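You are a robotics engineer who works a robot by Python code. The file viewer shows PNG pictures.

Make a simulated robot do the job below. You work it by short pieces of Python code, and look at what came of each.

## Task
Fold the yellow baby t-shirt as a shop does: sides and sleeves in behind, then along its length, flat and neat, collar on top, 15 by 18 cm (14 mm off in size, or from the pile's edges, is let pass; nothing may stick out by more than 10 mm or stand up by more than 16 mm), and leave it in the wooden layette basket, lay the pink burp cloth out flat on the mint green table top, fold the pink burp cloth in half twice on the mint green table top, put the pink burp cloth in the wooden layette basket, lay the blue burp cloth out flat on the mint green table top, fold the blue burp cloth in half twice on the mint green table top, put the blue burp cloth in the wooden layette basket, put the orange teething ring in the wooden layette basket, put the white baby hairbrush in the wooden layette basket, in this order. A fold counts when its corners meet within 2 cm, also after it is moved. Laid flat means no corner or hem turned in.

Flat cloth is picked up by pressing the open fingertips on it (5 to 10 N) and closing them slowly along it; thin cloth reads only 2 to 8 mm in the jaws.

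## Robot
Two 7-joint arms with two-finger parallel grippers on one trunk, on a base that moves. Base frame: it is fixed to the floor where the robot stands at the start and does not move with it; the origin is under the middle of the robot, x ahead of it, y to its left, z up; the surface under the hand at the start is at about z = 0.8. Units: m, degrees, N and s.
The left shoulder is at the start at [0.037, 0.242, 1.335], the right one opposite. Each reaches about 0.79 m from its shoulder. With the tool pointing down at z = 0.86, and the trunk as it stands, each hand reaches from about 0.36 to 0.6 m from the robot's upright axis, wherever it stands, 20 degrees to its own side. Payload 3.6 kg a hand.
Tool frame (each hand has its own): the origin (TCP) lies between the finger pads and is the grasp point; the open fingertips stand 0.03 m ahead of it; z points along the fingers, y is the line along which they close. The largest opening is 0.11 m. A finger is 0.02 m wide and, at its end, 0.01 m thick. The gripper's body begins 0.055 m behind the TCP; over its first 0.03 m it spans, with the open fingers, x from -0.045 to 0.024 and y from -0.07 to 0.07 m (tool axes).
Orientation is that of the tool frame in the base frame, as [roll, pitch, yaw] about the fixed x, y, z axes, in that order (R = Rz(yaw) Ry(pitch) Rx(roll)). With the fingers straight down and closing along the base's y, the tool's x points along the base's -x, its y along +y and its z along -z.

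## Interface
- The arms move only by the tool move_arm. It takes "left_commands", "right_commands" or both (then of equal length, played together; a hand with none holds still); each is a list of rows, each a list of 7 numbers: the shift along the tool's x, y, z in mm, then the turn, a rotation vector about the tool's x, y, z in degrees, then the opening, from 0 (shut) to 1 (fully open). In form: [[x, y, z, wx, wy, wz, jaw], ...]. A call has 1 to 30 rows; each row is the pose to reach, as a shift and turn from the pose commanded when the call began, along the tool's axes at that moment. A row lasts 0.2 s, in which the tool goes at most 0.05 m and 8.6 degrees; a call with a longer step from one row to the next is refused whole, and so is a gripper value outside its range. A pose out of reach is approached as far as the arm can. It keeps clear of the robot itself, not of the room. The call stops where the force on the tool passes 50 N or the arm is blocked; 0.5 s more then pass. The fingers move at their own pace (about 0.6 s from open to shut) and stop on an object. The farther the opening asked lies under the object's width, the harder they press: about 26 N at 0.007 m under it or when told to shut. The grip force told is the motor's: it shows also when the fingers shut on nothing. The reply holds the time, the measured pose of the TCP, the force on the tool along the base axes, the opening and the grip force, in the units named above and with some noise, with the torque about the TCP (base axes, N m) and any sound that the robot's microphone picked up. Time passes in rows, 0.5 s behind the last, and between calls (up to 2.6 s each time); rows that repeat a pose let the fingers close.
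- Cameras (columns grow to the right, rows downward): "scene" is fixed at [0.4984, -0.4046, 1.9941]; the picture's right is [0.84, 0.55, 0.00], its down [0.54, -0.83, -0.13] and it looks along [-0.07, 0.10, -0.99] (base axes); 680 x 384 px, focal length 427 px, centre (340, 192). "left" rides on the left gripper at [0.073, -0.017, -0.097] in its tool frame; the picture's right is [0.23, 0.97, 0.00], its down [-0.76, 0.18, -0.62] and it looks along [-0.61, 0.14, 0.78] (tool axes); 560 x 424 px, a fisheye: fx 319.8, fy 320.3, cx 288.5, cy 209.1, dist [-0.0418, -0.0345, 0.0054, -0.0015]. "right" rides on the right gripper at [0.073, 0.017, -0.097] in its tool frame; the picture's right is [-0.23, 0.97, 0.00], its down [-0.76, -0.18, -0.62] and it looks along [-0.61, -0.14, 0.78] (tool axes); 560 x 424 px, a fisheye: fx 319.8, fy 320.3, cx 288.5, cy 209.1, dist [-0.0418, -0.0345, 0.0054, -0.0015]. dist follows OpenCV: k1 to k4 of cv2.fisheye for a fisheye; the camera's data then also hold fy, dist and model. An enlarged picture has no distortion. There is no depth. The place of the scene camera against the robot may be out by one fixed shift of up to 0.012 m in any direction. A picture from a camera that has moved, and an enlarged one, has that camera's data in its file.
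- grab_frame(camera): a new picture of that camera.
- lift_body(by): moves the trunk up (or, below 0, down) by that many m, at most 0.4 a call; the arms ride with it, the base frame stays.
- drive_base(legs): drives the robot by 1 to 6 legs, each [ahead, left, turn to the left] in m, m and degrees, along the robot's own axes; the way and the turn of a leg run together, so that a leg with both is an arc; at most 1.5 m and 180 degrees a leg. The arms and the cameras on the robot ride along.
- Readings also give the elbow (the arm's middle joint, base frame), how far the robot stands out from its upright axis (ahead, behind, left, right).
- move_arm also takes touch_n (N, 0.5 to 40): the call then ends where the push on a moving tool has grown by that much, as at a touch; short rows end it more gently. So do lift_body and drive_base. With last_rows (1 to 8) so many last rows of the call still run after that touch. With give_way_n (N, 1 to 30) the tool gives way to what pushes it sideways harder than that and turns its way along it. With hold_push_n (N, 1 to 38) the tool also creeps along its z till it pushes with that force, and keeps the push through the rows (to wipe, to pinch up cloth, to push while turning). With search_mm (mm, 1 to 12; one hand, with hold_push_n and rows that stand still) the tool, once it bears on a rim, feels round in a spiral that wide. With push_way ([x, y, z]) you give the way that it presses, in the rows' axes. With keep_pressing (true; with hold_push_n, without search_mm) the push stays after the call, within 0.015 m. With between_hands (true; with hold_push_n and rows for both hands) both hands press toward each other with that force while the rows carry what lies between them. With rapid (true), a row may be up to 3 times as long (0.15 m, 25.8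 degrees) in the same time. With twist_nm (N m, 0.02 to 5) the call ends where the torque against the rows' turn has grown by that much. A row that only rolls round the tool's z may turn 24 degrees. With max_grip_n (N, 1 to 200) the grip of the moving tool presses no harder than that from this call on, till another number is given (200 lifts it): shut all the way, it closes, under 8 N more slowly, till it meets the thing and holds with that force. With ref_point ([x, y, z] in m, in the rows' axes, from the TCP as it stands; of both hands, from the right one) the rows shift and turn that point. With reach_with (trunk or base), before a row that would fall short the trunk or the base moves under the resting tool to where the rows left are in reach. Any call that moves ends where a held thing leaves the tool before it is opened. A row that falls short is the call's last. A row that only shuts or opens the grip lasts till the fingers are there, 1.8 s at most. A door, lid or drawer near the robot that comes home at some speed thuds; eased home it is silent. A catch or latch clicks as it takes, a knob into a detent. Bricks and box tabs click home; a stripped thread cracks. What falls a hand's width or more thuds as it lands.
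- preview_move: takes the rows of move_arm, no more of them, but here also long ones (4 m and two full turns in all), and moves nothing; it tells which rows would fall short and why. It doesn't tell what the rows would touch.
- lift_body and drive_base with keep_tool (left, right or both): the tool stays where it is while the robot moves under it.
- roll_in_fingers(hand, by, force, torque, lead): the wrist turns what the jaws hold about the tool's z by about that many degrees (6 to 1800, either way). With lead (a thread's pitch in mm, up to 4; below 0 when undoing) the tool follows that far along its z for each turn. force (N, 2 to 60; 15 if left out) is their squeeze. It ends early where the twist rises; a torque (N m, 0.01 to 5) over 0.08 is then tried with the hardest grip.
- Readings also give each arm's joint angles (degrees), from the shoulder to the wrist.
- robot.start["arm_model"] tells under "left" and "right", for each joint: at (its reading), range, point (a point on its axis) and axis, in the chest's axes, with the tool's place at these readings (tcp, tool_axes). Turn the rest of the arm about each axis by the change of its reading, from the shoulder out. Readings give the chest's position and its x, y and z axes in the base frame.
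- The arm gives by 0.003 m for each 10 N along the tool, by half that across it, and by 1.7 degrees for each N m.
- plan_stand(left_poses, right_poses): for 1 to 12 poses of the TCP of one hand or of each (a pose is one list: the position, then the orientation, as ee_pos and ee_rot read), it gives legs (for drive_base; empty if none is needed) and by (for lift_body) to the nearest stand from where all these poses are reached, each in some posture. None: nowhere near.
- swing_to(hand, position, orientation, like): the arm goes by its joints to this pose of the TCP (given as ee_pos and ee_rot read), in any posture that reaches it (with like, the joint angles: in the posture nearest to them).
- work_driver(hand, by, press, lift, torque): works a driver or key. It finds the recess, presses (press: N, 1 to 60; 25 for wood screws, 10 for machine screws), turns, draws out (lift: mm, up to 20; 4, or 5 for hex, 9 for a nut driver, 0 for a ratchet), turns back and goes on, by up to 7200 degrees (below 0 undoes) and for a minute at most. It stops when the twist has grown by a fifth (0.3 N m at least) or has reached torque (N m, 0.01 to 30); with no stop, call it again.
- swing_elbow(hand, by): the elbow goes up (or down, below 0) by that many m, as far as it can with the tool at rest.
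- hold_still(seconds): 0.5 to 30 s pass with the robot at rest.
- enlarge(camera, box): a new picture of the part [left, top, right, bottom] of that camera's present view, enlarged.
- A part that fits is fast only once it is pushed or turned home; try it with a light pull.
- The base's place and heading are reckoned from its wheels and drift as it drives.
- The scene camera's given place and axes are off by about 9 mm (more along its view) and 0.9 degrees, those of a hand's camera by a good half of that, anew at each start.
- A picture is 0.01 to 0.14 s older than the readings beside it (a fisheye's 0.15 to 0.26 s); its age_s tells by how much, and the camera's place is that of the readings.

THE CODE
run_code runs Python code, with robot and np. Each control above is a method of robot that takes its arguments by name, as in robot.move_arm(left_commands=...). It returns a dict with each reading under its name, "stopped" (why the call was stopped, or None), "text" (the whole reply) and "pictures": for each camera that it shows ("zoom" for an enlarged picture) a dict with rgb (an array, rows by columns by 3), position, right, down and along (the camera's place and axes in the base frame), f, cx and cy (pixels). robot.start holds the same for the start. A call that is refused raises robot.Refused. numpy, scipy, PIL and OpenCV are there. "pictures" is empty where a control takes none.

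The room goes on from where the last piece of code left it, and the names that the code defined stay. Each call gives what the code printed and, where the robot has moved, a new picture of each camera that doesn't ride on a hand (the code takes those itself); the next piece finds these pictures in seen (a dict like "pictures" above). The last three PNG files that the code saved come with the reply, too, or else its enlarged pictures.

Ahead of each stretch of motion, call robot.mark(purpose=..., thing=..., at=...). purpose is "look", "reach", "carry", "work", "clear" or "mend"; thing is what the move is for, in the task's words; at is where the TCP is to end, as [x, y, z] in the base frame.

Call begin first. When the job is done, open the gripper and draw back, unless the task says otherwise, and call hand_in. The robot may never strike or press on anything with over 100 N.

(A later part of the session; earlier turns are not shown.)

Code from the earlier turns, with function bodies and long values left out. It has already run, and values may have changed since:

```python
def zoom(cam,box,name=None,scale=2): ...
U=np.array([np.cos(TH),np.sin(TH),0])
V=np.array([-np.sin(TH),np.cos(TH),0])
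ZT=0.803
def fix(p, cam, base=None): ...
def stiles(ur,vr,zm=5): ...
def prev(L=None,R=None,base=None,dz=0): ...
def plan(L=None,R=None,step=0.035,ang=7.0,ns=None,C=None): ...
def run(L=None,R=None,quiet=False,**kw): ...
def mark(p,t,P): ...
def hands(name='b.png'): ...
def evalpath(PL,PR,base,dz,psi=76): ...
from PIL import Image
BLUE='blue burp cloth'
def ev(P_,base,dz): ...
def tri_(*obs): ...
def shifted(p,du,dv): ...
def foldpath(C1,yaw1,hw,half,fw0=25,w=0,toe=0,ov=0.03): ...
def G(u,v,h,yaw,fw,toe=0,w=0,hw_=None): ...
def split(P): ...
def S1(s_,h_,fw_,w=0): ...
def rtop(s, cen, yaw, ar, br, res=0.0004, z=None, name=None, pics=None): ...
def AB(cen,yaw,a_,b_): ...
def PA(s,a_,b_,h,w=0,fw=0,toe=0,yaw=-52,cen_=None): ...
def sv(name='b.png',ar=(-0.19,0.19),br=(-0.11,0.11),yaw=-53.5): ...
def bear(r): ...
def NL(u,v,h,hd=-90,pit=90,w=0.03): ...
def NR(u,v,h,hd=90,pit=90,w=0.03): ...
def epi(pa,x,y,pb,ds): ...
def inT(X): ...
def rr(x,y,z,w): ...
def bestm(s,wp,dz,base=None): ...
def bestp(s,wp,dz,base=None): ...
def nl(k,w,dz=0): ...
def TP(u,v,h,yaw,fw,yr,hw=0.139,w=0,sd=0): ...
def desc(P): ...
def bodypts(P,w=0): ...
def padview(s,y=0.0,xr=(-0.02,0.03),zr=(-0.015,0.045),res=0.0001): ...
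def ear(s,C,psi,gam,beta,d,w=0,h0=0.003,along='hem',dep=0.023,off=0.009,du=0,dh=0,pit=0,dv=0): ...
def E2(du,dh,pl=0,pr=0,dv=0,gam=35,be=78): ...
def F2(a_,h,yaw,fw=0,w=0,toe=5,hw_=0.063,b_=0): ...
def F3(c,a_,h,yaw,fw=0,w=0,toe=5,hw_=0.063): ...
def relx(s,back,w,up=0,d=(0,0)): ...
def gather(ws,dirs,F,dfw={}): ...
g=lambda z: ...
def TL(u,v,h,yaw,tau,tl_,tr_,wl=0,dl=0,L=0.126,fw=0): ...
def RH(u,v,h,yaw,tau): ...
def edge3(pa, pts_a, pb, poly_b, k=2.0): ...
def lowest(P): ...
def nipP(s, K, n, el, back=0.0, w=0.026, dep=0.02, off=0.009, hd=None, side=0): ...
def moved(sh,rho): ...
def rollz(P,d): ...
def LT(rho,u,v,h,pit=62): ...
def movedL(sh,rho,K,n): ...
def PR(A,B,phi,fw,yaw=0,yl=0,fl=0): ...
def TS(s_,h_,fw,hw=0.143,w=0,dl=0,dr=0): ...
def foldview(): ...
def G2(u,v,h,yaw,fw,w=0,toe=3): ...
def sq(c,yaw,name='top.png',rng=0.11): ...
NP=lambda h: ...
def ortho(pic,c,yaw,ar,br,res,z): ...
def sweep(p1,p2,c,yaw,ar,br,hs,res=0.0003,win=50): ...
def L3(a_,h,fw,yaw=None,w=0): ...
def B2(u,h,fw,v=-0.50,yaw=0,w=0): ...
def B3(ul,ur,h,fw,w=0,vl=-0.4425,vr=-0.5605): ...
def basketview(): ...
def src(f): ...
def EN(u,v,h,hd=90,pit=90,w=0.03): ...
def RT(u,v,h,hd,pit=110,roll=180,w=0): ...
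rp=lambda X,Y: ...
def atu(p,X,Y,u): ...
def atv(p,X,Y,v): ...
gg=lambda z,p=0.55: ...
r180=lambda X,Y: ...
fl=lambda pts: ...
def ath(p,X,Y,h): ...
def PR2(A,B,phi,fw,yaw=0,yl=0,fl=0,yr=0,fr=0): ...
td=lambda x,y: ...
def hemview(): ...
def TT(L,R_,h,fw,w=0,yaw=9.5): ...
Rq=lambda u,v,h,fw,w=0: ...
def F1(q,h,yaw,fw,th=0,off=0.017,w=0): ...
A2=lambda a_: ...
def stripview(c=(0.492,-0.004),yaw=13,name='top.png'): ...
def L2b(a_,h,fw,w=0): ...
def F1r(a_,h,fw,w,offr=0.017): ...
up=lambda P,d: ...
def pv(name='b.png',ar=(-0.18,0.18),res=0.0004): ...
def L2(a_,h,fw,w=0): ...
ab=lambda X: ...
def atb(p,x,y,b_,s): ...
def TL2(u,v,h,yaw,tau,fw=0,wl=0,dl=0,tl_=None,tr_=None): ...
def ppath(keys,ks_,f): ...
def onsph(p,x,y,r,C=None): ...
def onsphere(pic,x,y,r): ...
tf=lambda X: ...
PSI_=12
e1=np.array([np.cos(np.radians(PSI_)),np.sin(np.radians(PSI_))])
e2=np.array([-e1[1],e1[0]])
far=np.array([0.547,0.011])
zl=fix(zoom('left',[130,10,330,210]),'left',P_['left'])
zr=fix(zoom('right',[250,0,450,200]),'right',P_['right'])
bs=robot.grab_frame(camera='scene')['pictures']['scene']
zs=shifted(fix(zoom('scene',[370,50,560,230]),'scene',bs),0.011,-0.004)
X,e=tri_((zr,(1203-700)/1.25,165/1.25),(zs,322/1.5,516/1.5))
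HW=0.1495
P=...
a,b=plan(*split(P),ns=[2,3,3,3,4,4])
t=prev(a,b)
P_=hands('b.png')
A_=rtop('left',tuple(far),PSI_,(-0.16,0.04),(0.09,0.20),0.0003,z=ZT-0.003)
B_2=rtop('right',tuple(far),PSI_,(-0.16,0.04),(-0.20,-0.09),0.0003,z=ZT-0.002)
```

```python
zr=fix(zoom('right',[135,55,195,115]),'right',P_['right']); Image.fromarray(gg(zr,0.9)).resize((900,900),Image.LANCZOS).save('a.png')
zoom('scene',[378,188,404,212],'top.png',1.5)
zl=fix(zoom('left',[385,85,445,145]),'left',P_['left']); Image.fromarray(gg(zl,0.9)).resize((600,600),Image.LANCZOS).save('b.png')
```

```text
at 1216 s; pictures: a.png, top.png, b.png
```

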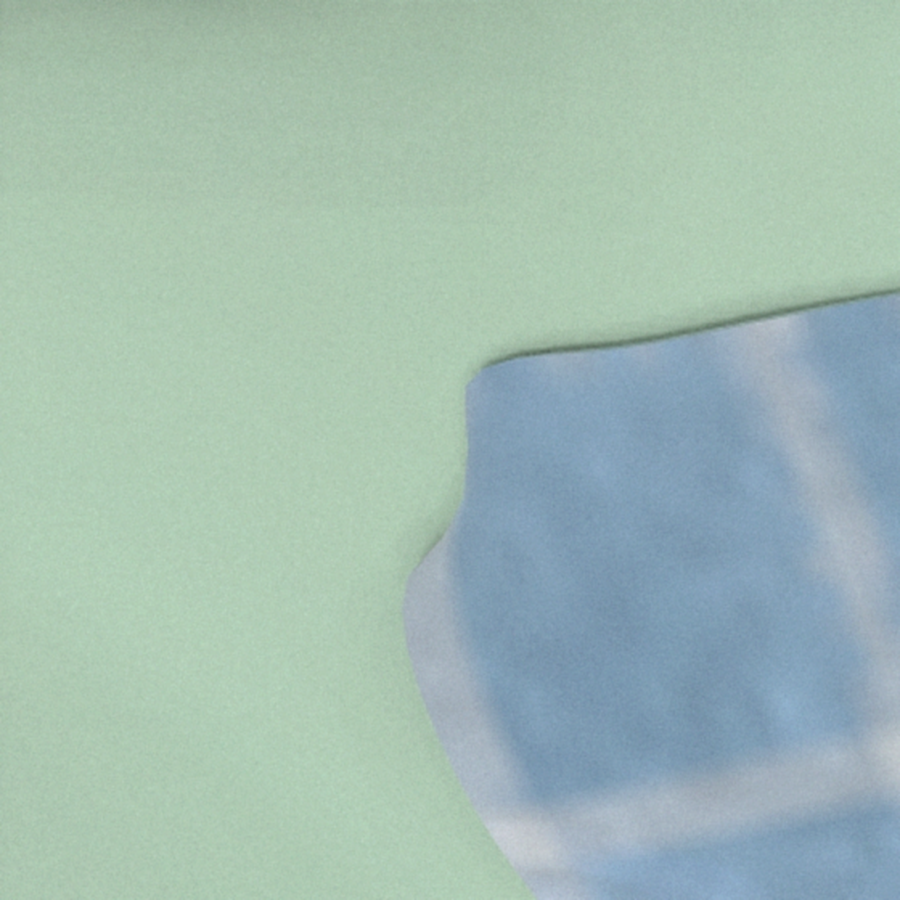

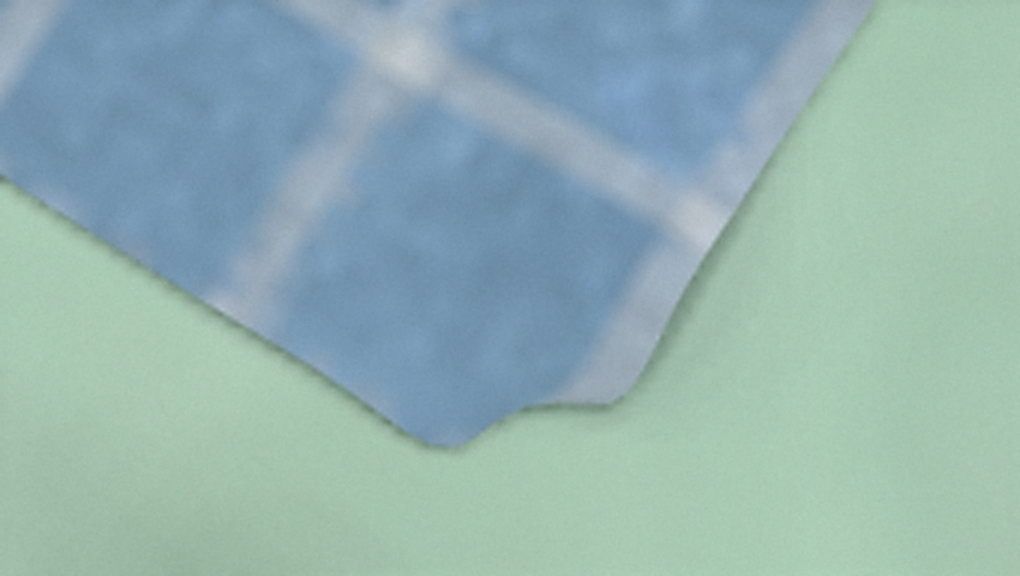

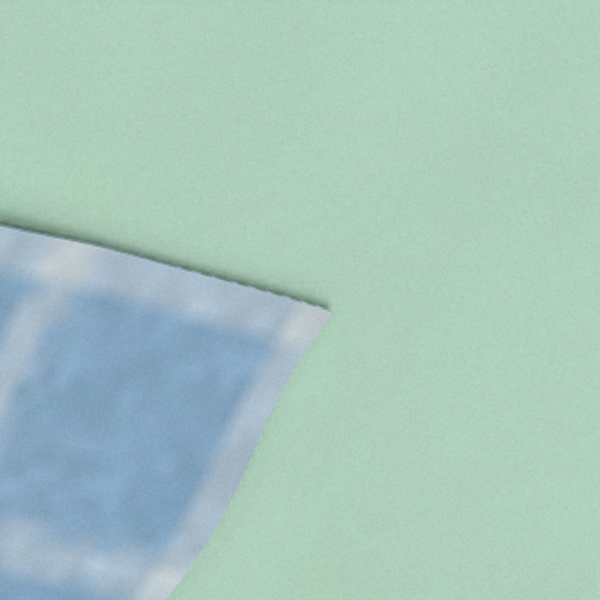

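```python
P=[TS(-0.09,0.205,16,HW),TS(-0.03,0.262,21,HW),TS(0.025,0.303,25,HW),TS(0.075,0.312,27,HW),TS(0.095,0.308,28,HW)]
S2=[TS(0.075,0.294,27,HW),TS(0.045,0.288,25,HW),TS(0.005,0.283,23,HW),TS(-0.03,0.268,21,HW)]
a,b=plan(*split(P),ns=[3,3,3,3,2]); t=prev(a,b); print(t,evalpath(a,b,None,0),ev(S2,None,0))
if t.startswith('every'):
    mark('mend',BLUE,a[-1][0]); run(a,b)
```

```text
every row is in reach (12, np.float64(0.175), 62, np.float64(0.15)) (26.0, 0.175, 69.0, 0.21)
t 1219.7 stopped: None
 left: tip uvh [0.6094 0.1777 0.3025] F [0.0, 0.6, -0.2] w 0.0017 g 26.2 q [  82   33  -50   92  101 -134   12] elbow [0.33 0.33 1.16]
 right: tip uvh [ 0.6713 -0.1139  0.3036] F [-2.0, 1.1, 1.2] w 0.0019 g 25.9 q [108  12 -92  62 108 -87 -25] elbow [ 0.36 -0.34  1.27]
 base [-0.005 -0.062] 0.1 chest z 1.2153
  ["left joints allow a turn about the tool's z of: [190.0, -160.0]", "right joints allow a turn about the tool's z of: [220.0, -150.0]"]
at 1220 s; pictures: scene
```

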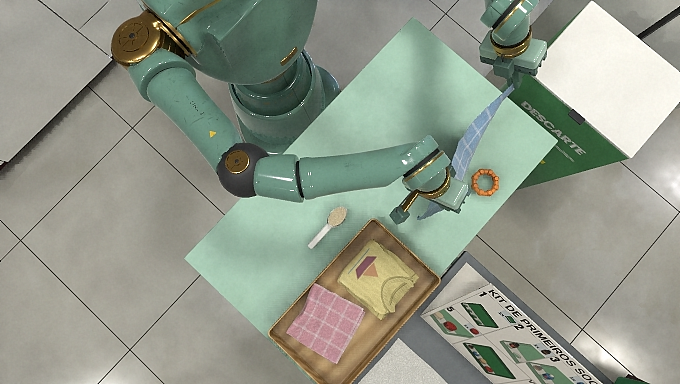

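```python
P_=hands('b.png')
zl=fix(zoom('left',[130,10,270,150]),'left',P_['left']); zr=fix(zoom('right',[320,0,460,140]),'right',P_['right'])
Image.fromarray(np.hstack([gg(zl,0.7),gg(zr,0.7)])).resize((1400,700),Image.LANCZOS).save('a.png'); z_=zoom('scene',[380,50,570,240],'top.png',1.5)
```

```text
at 1221 s; pictures: b.png, a.png, top.png
```

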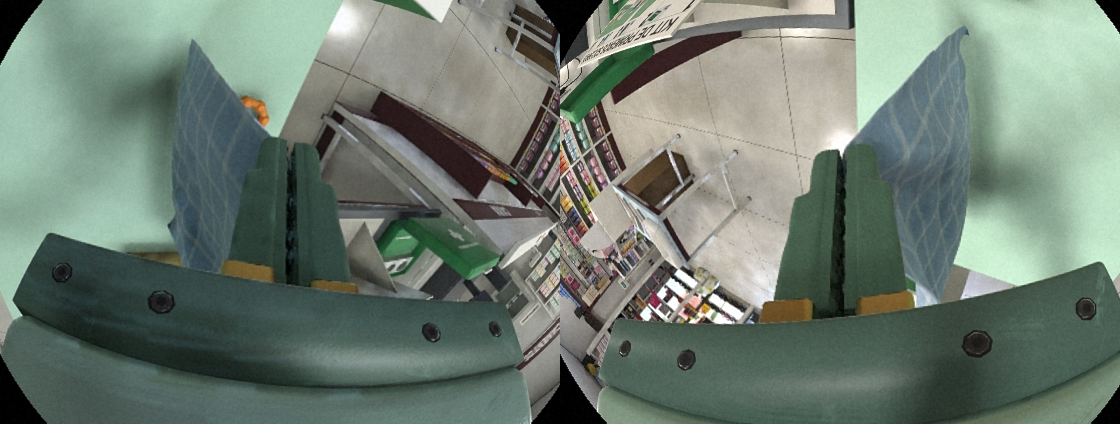

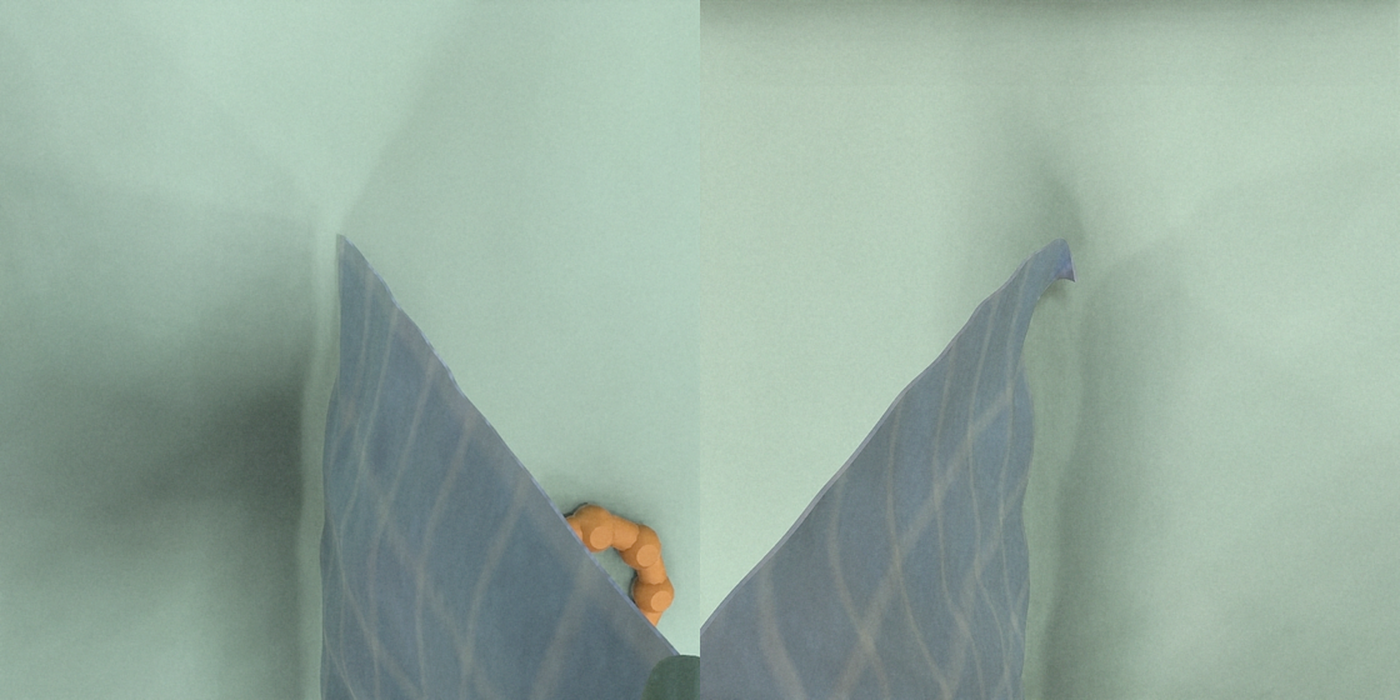

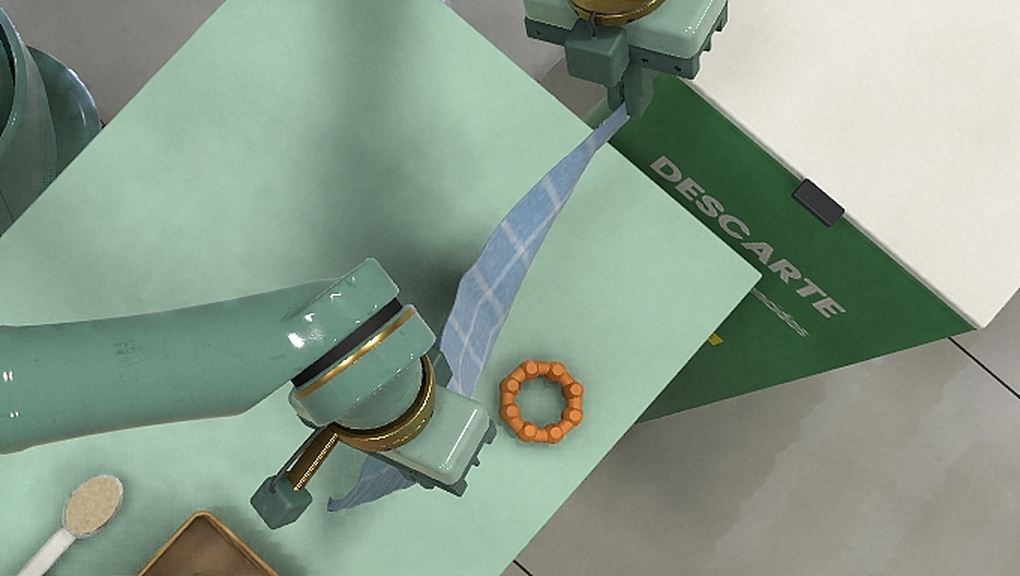

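```python
zr=fix(zoom('right',[380,10,430,60]),'right',P_['right']); Image.fromarray(gg(zr,0.7)).resize((900,900),Image.LANCZOS).save('a.png')
bs=robot.grab_frame(camera='scene')['pictures']['scene']; zs=shifted(fix(zoom('scene',[410,203,440,225]),'scene',bs),0.011,-0.004); Image.fromarray(gg(zs,0.8)).resize((1360,768),Image.LANCZOS).save('top.png')
zl=fix(zoom('left',[150,195,210,255]),'left',P_['left']); Image.fromarray(gg(zl,0.7)).resize((900,900),Image.LANCZOS).save('b.png')
```

```text
at 1221 s; pictures: a.png, top.png, b.png
```

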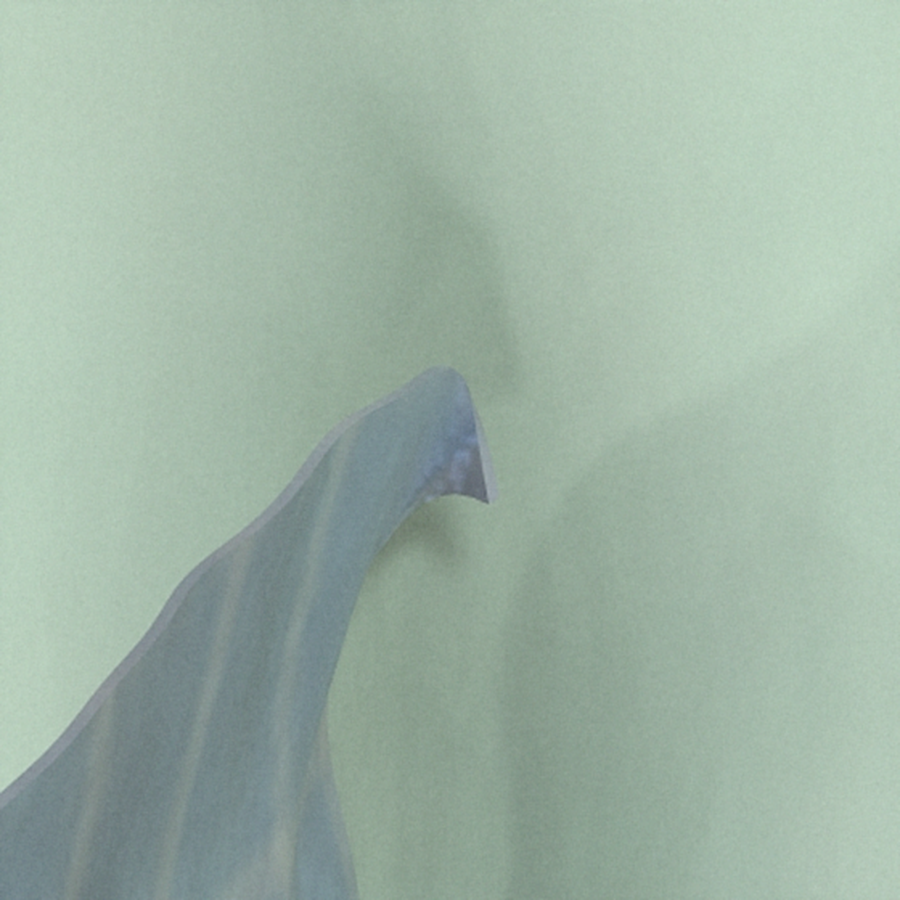

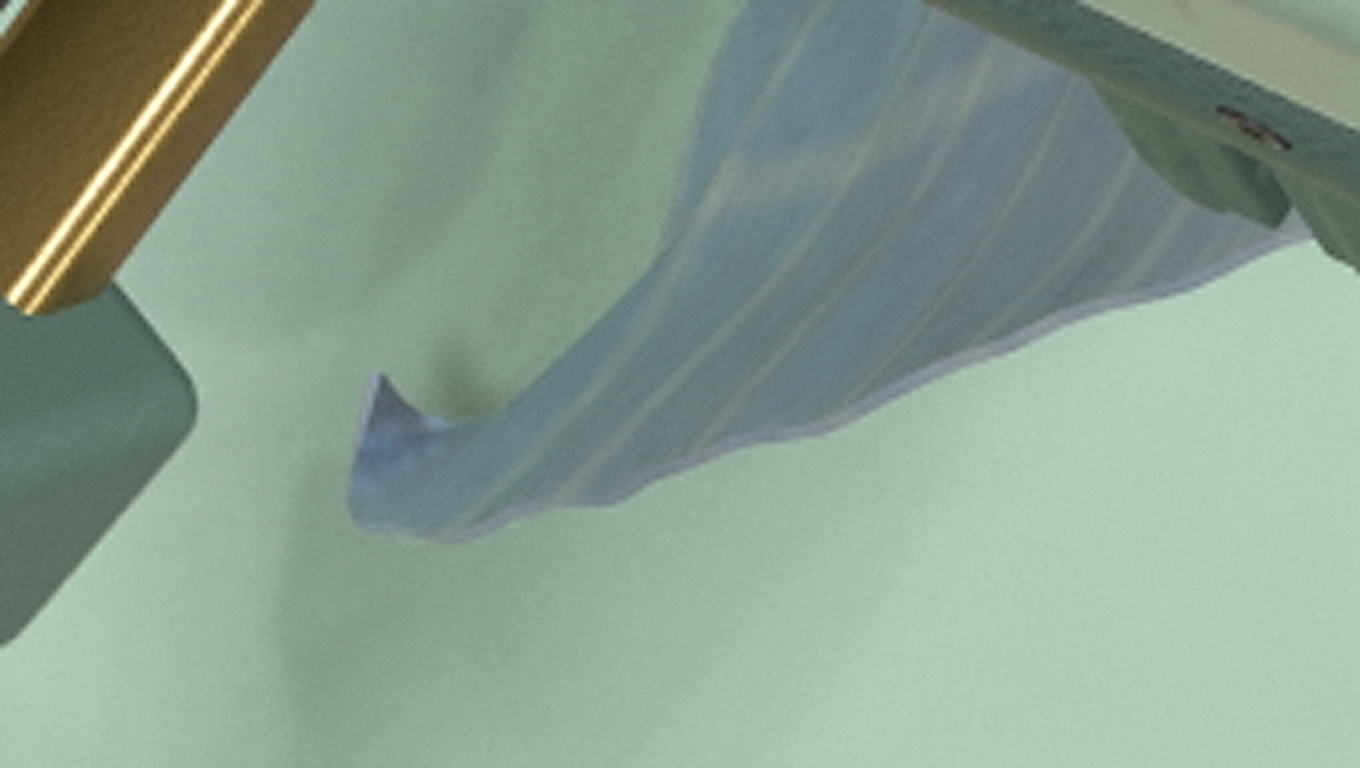

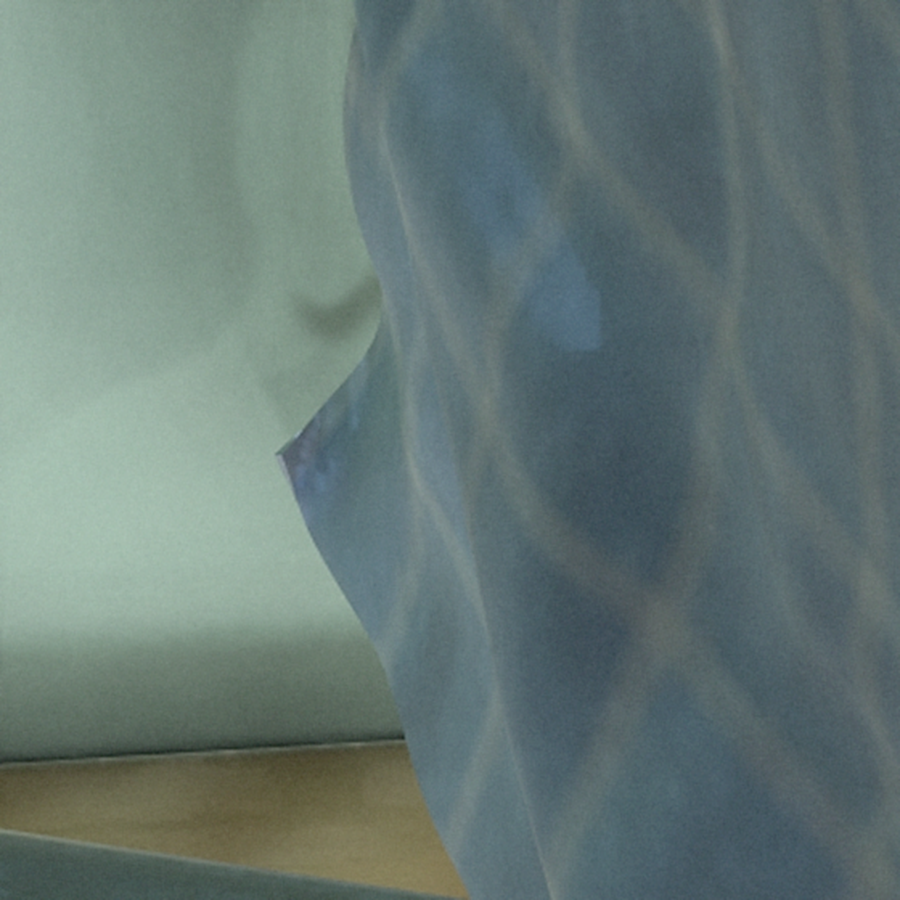

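```python
X,e=tri_((zr,490*560/900,502*560/900),(zl,278*560/900,455*560/900)); print('tip',X,e,(X[:2]-far)@e1,(X[:2]-far)@e2)
def TT(s_,t_,h_,fw,hw=None,w=0,dl=0,dr=0):
    return [(p+t_*(e2[0]*U+e2[1]*V),R,j) for p,R,j in TS(s_,h_,fw,hw or HW,w,dl,dr)]
P=[TT(0.078,0,0.290,27),TT(0.045,0.002,0.274,25),TT(0.005,0.014,0.263,23),TT(-0.04,0.02,0.252,20)]
a,b=plan(*split(P),ns=[2,3,3,3]); t=prev(a,b); print(t,evalpath(a,b,None,0))
if t.startswith('every'):
    mark('mend',BLUE,a[-1][0]); run(a,b); P_=hands('b.png')
    zl=zoom('left',[200,0,380,180]); zr=zoom('right',[230,0,410,180])
    Image.fromarray(np.hstack([gg(zl,0.8),gg(zr,0.8)])).resize((1400,700),Image.LANCZOS).save('a.png'); z_=zoom('scene',[350,80,490,225],'top.png',1.8)
```

```text
tip [ 0.6592 -0.1238  0.0169] 0.0007 0.08172166488009901 -0.1551819882886696
every row is in reach (22, np.float64(0.175), 65, np.float64(0.208))
t 1224.1 stopped: None
 left: tip uvh [0.4727 0.168  0.247 ] F [-0.1, 0.2, -0.2] w 0.0017 g 25.6 q [  79   48  -60  122  118 -136   37] elbow [0.28 0.4  1.16]
 right: tip uvh [ 0.5354 -0.1246  0.2482] F [-1.8, 0.1, 1.3] w 0.0019 g 25.5 q [ 111   24 -100   99  110  -89    1] elbow [ 0.35 -0.41  1.28]
 base [-0.005 -0.062] 0.1 chest z 1.2154
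  ["left joints allow a turn about the tool's z of: [220.0, -140.0]", "right joints allow a turn about the tool's z of: [200.0, -180.0]"]
at 1225 s; pictures: scene, b.png, a.png, top.png
```

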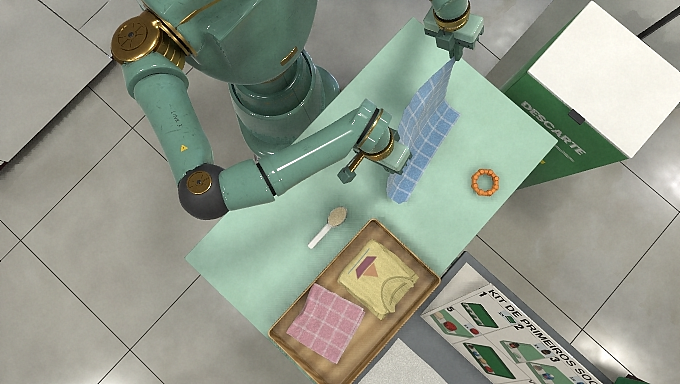

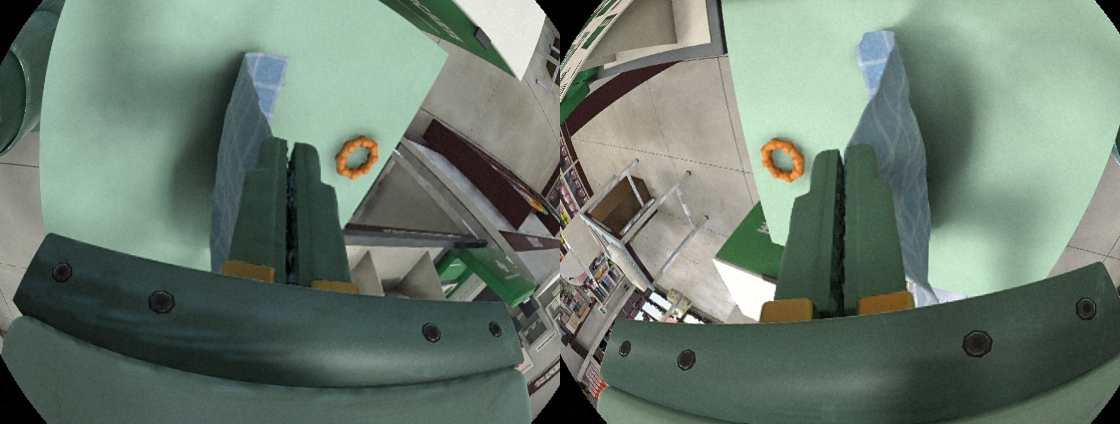

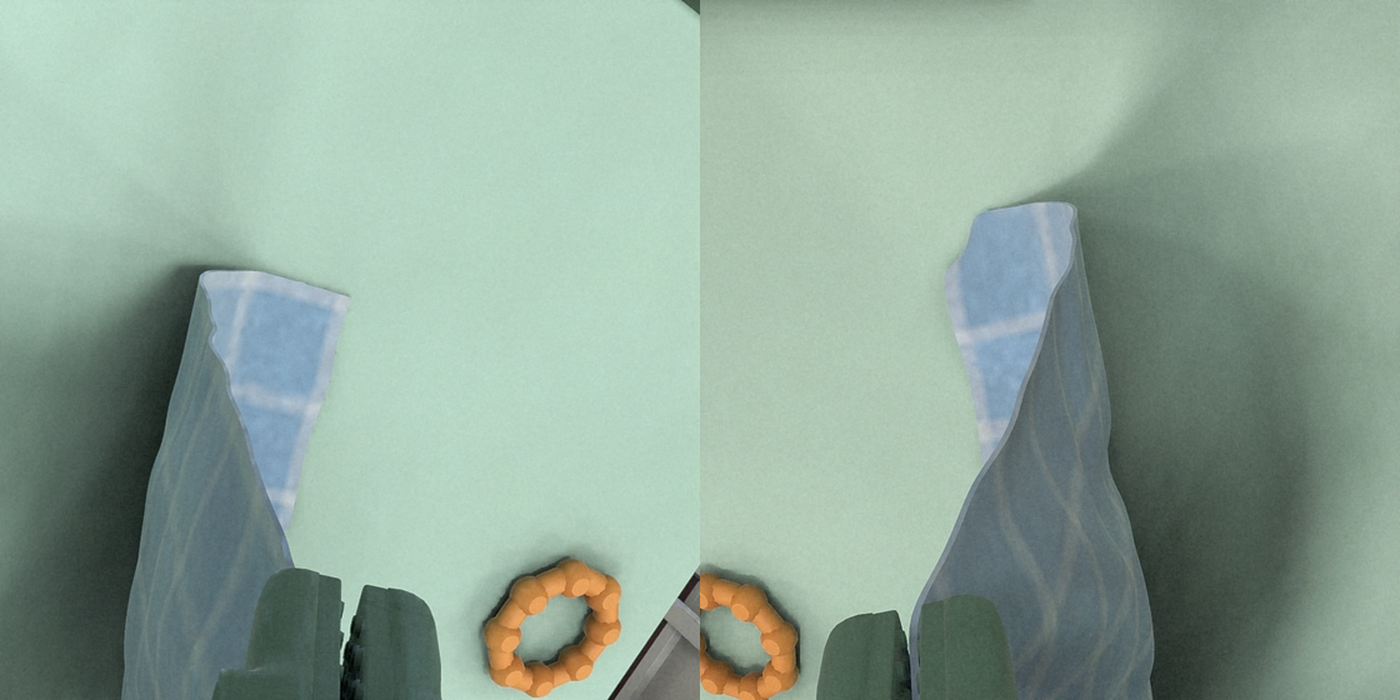

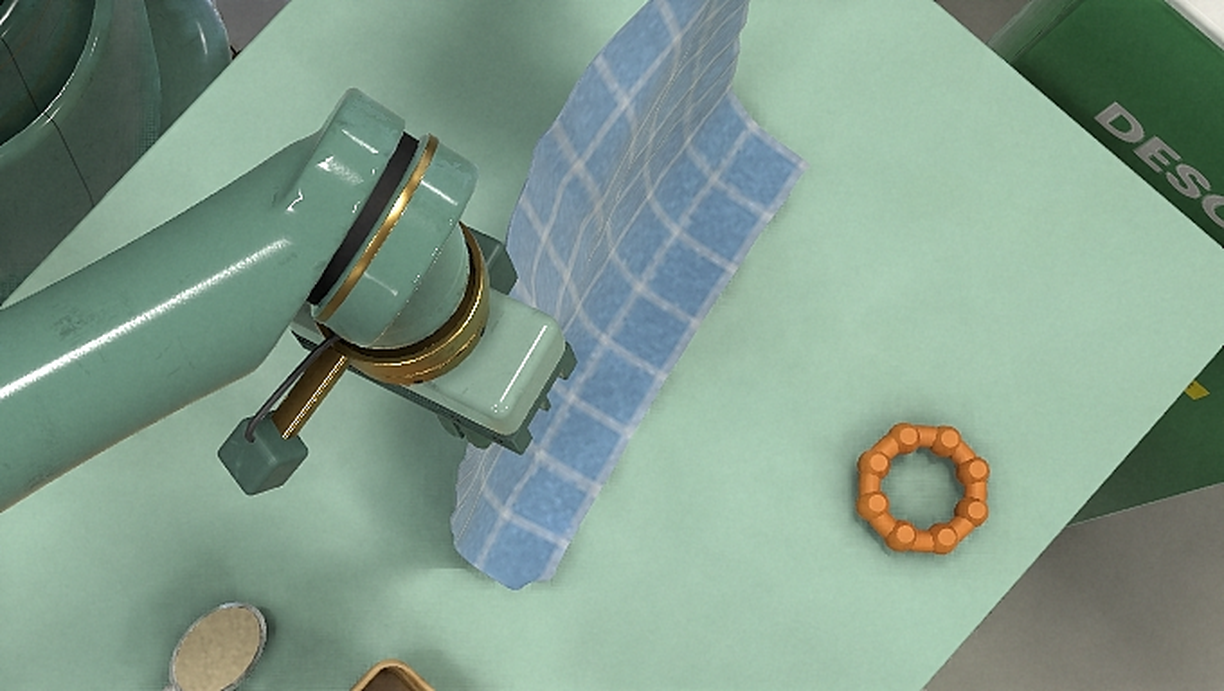

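```python
for s0 in(-0.13,-0.11,-0.09):
  for f0 in(12,4):
    UP=[TT(-0.055,0.012,0.295,18),TT((s0-0.085)/2,0.004,0.312,14),TT(s0-0.03,0,0.308,f0)]
    LY=[TT(s0-0.015,0,0.298,f0),TT(s0+0.015,0,0.286,f0-2),TT(s0+0.055,0,0.262,f0-4),TT(s0+0.115,0,0.206,0),TT(s0+0.165,0,0.155,-4)]
    mm=s0+0.156
    FO=[TT(mm-0.002,0,0.122,-2),TT(mm-0.035,0,0.099,3),TT(mm-0.073,0,0.07,9),TT(mm-0.104,0,0.04,13),TT(mm-0.119,0,0.022,15),TT(mm-0.126,0,0.011,15)]
    c_=far+e1*(s0+0.079); cen=tuple(c_); YF=-78
    HV=[PA('left',0.003,0.064,0.006,0.06,toe=3,yaw=YF),PA('right',0.003,-0.057,0.006,0.06,toe=3,yaw=YF)]
    print(s0,f0,'up',ev(UP,None,0),'lay',ev(LY,None,0),'fold',ev(FO,None,0),ev(FO,None,-0.07),'f2',ev([HV],None,-0.07))
print(src(ev)); print(src(PA)); print(src(gather)); print(src(bear))
```

```text
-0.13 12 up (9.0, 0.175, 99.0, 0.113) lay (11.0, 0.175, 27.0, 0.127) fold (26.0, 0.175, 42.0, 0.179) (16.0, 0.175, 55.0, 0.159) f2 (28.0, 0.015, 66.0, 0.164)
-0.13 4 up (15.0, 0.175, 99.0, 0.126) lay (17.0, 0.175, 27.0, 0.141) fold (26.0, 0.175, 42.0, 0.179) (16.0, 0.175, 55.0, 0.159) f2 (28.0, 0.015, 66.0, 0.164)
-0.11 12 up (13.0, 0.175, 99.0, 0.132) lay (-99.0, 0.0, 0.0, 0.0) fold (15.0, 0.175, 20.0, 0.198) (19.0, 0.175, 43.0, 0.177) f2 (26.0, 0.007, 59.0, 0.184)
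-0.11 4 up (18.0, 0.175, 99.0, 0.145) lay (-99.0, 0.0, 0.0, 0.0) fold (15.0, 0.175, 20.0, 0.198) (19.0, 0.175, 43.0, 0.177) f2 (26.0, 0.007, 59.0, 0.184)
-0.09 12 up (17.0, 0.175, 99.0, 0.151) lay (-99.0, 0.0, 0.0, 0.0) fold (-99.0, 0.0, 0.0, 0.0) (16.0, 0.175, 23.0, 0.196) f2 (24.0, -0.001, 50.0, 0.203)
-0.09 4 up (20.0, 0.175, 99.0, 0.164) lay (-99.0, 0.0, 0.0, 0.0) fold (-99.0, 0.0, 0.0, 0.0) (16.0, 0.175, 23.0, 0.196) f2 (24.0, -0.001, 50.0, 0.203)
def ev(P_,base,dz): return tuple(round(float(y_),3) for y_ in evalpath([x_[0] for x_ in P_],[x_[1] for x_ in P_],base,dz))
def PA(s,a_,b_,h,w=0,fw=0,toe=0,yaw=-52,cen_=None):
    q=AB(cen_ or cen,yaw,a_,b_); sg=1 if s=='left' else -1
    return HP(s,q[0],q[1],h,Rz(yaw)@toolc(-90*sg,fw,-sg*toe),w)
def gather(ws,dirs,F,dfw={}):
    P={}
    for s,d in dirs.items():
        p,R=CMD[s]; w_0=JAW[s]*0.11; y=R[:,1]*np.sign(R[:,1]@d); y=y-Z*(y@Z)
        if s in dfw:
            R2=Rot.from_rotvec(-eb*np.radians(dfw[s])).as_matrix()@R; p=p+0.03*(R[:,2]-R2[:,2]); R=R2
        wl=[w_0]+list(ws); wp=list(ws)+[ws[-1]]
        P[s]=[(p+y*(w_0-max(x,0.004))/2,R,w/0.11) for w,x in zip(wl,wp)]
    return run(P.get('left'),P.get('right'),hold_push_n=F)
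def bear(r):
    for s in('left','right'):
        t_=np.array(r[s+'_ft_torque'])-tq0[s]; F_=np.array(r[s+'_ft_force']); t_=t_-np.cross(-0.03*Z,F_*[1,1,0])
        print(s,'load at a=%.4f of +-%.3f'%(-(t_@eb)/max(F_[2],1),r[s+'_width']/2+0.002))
at 1225 s; pictures: none, as the robot has not moved
```

```python
s0=-0.132
UP=[TT(-0.045,0.014,0.292,18),TT(-0.075,0.007,0.31,13),TT(-0.125,0.002,0.313,8),TT(s0-0.022,0,0.31,5),TT(s0-0.026,0,0.307,4)]
a,b=plan(*split(UP),ns=[3,3,3,3,2]); t=prev(a,b); print(t,evalpath(a,b,None,0))
if t.startswith('every'):
    mark('mend',BLUE,a[-1][0]); run(a,b)
```

```text
every row is in reach (15, np.float64(0.174), 96, np.float64(0.128))
t 1228.4 stopped: None
 left: tip uvh [0.3614 0.1245 0.3025] F [-0.1, 0.3, 0.1] w 0.0017 g 26.0 q [ 104   48  -73  128  151 -131   52] elbow [0.29 0.39 1.25]
 right: tip uvh [ 0.4231 -0.1676  0.3041] F [-1.2, -0.1, 0.6] w 0.0019 g 25.6 q [ 124   32 -101  110  141 -102    5] elbow [ 0.31 -0.44  1.34]
 base [-0.005 -0.062] 0.1 chest z 1.2155
  ["left joints allow a turn about the tool's z of: [240.0, -170.0]", "right joints allow a turn about the tool's z of: [210.0, -220.0]"]
at 1228 s; pictures: scene
```

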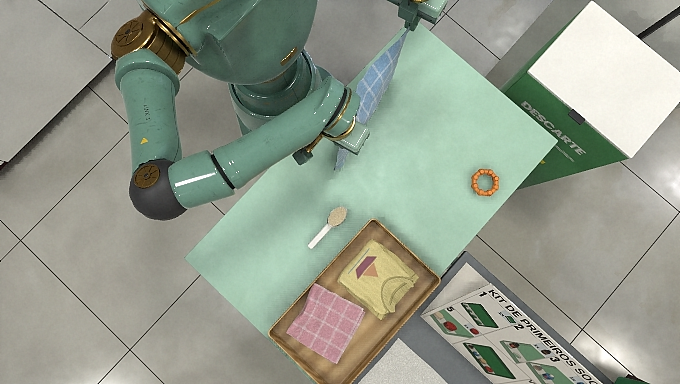

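```python
P_=hands('b.png')
zl=fix(zoom('left',[230,0,390,160]),'left',P_['left']); zr=fix(zoom('right',[200,0,360,160]),'right',P_['right'])
Image.fromarray(np.hstack([gg(zl,0.7),gg(zr,0.7)])).resize((1400,700),Image.LANCZOS).save('a.png'); z_=zoom('scene',[290,10,480,200],'top.png',1.5)
```

```text
at 1229 s; pictures: b.png, a.png, top.png
```

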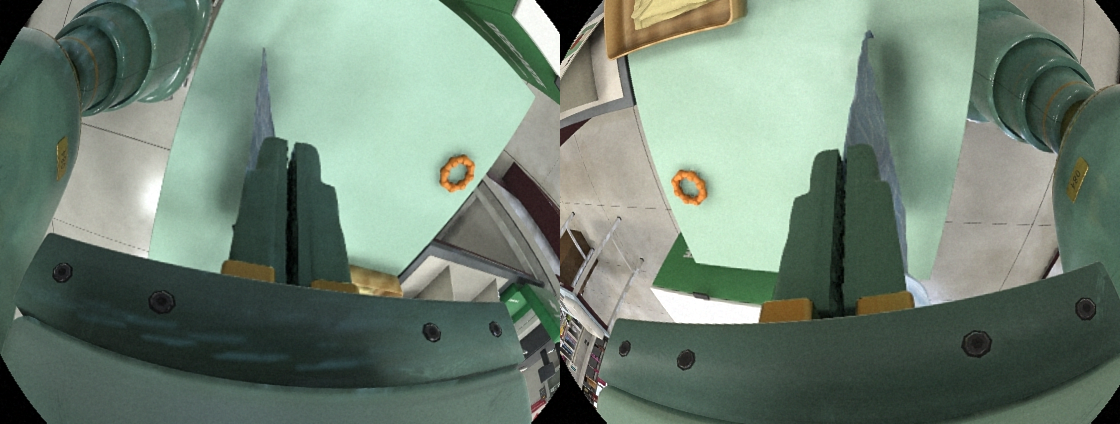

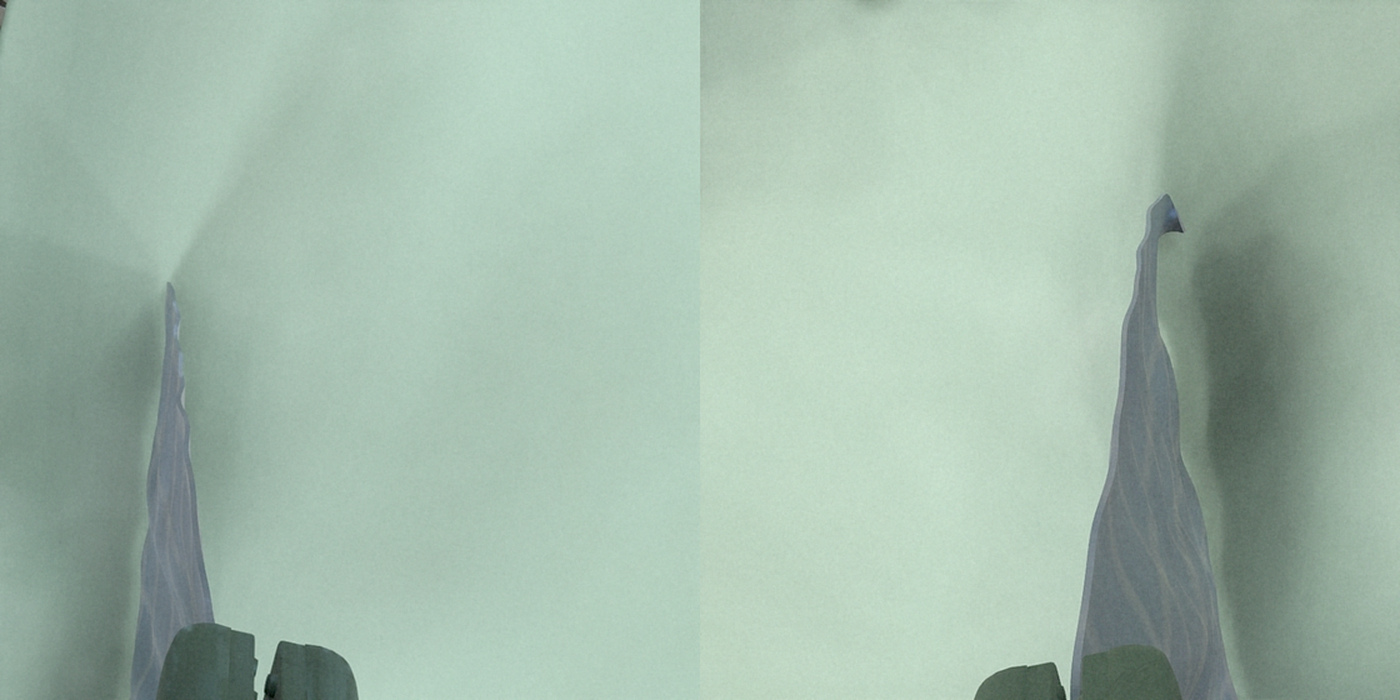

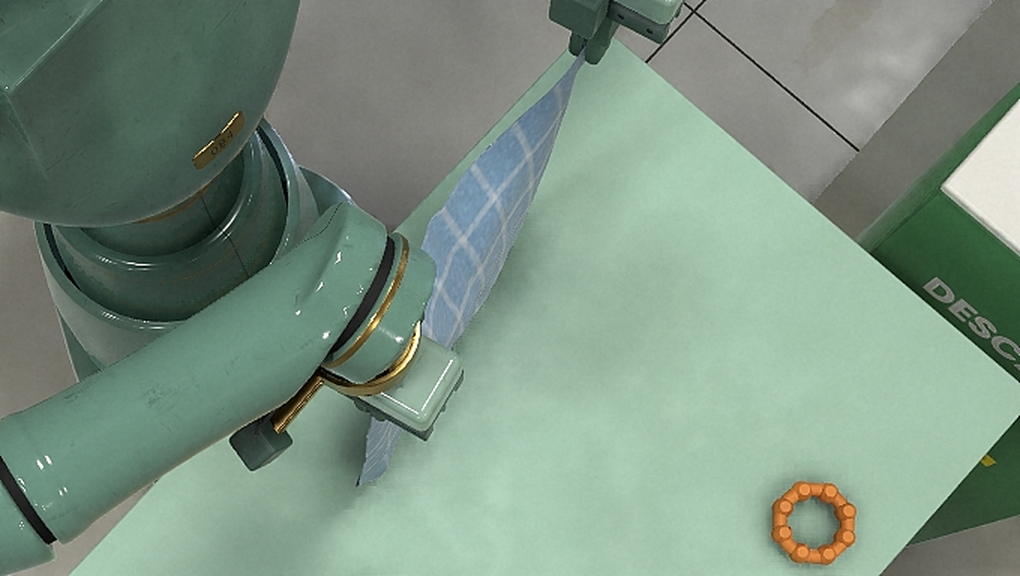

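```python
LY=[TT(s0-0.003,0,0.295,3),TT(s0+0.027,0,0.283,2),TT(s0+0.064,0,0.259,1),TT(s0+0.115,0,0.206,0),TT(s0+0.16,0,0.152,0)]
a,b=plan(*split(LY),ns=[2,2,3,4,4]); t=prev(a,b); print(t,evalpath(a,b,None,0))
def layview():
    A_=rtop('left',tuple(far),PSI_,(-0.16,0.06),(0.09,0.20),0.0003,z=ZT-0.003); B_2=rtop('right',tuple(far),PSI_,(-0.16,0.06),(-0.20,-0.09),0.0003,z=ZT-0.002)
    Image.fromarray(np.hstack([A_,B_2])).save('a.png')
    Image.fromarray(rtop('scene',(far[0]-0.009,far[1]+0.003),PSI_,(-0.17,0.08),(-0.2,0.2),0.0004,pics=stiles((0.33,0.68),(-0.22,0.22),5))).save('top.png')
if t.startswith('every'):
    mark('work',BLUE,a[-1][0]); run(a,b); P_=hands('b.png'); layview()
```

```text
every row is in reach (18, np.float64(0.175), 46, np.float64(0.14))
t 1233.5 stopped: None
 left: tip uvh [0.5444 0.1627 0.1477] F [0.0, 0.2, -0.2] w 0.0017 g 26.1 q [  74   34  -61   84  115 -128   10] elbow [0.32 0.33 1.12]
 right: tip uvh [ 0.6064 -0.1298  0.1494] F [-1.1, 0.0, 0.5] w 0.0019 g 26.0 q [  97    4 -100   46  127  -99  -30] elbow [ 0.37 -0.3   1.21]
 base [-0.005 -0.062] 0.1 chest z 1.2156
  ["left joints allow a turn about the tool's z of: [200.0, -170.0]", "right joints allow a turn about the tool's z of: [220.0, -150.0]"]
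at 1234 s; pictures: scene, b.png, a.png, top.png
```

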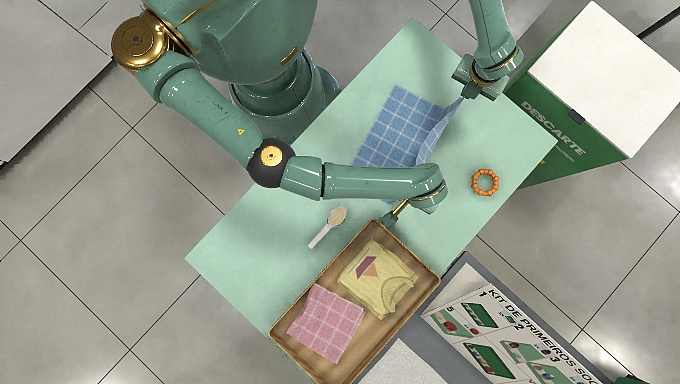

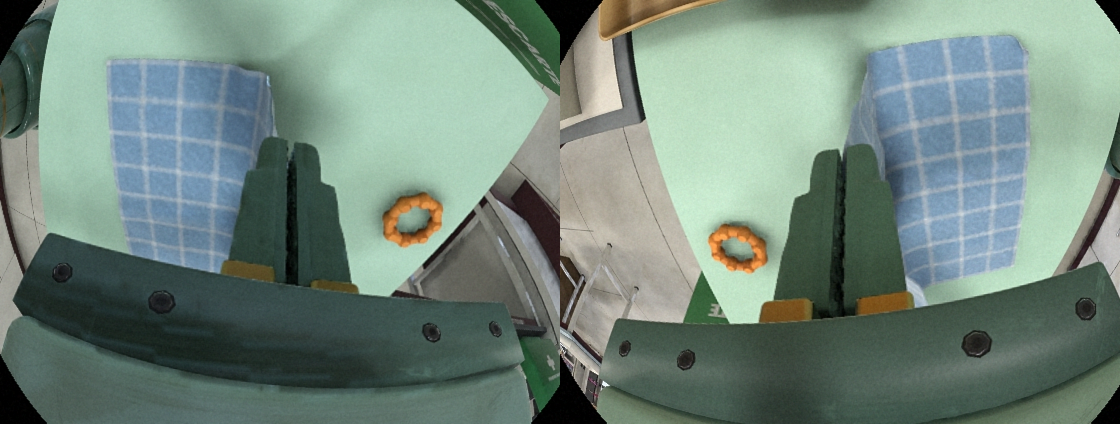

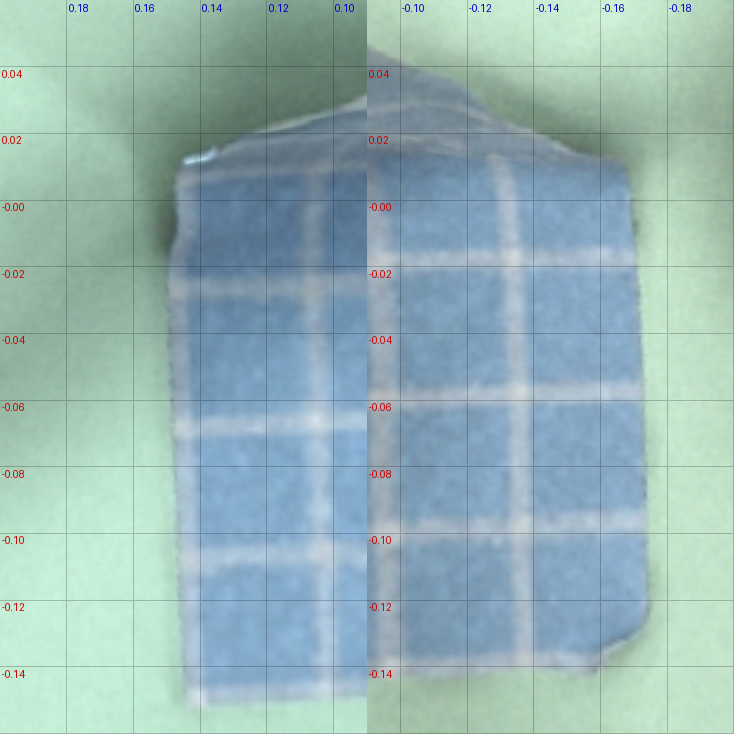

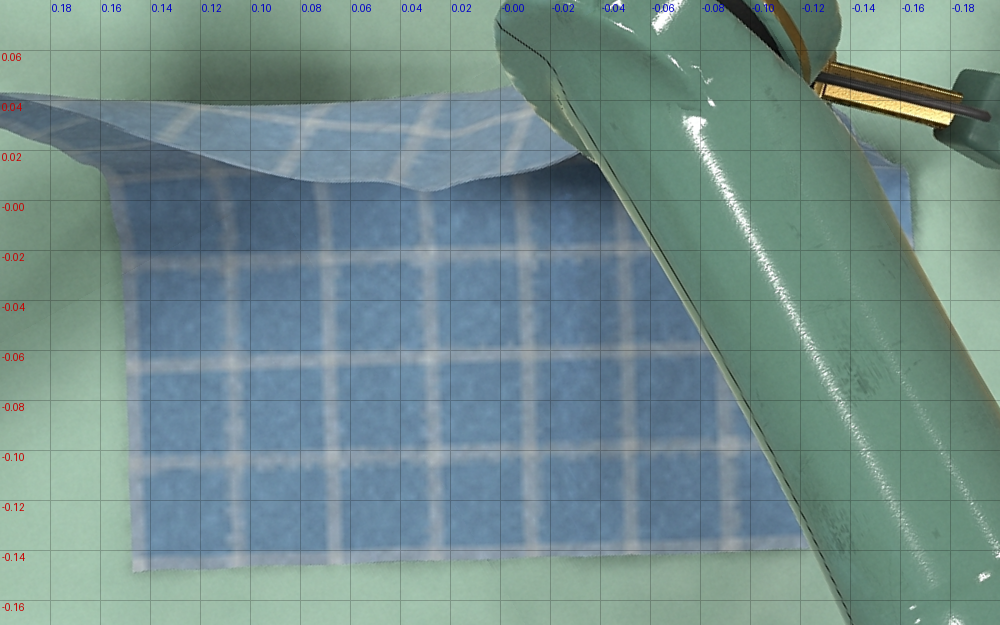

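```python
zr=fix(zoom('right',[430,20,480,70]),'right',P_['right']); Image.fromarray(gg(zr,0.8)).resize((900,900),Image.LANCZOS).save('a.png')
zl=fix(zoom('left',[120,225,200,305]),'left',P_['left']); Image.fromarray(gg(zl,0.8)).resize((700,700),Image.LANCZOS).save('b.png')
def ST_(X): X=np.asarray(X); return np.round([(X[:2]-far)@e1,(X[:2]-far)@e2,X[2]],4)
```

```text
at 1234 s; pictures: a.png, b.png
```

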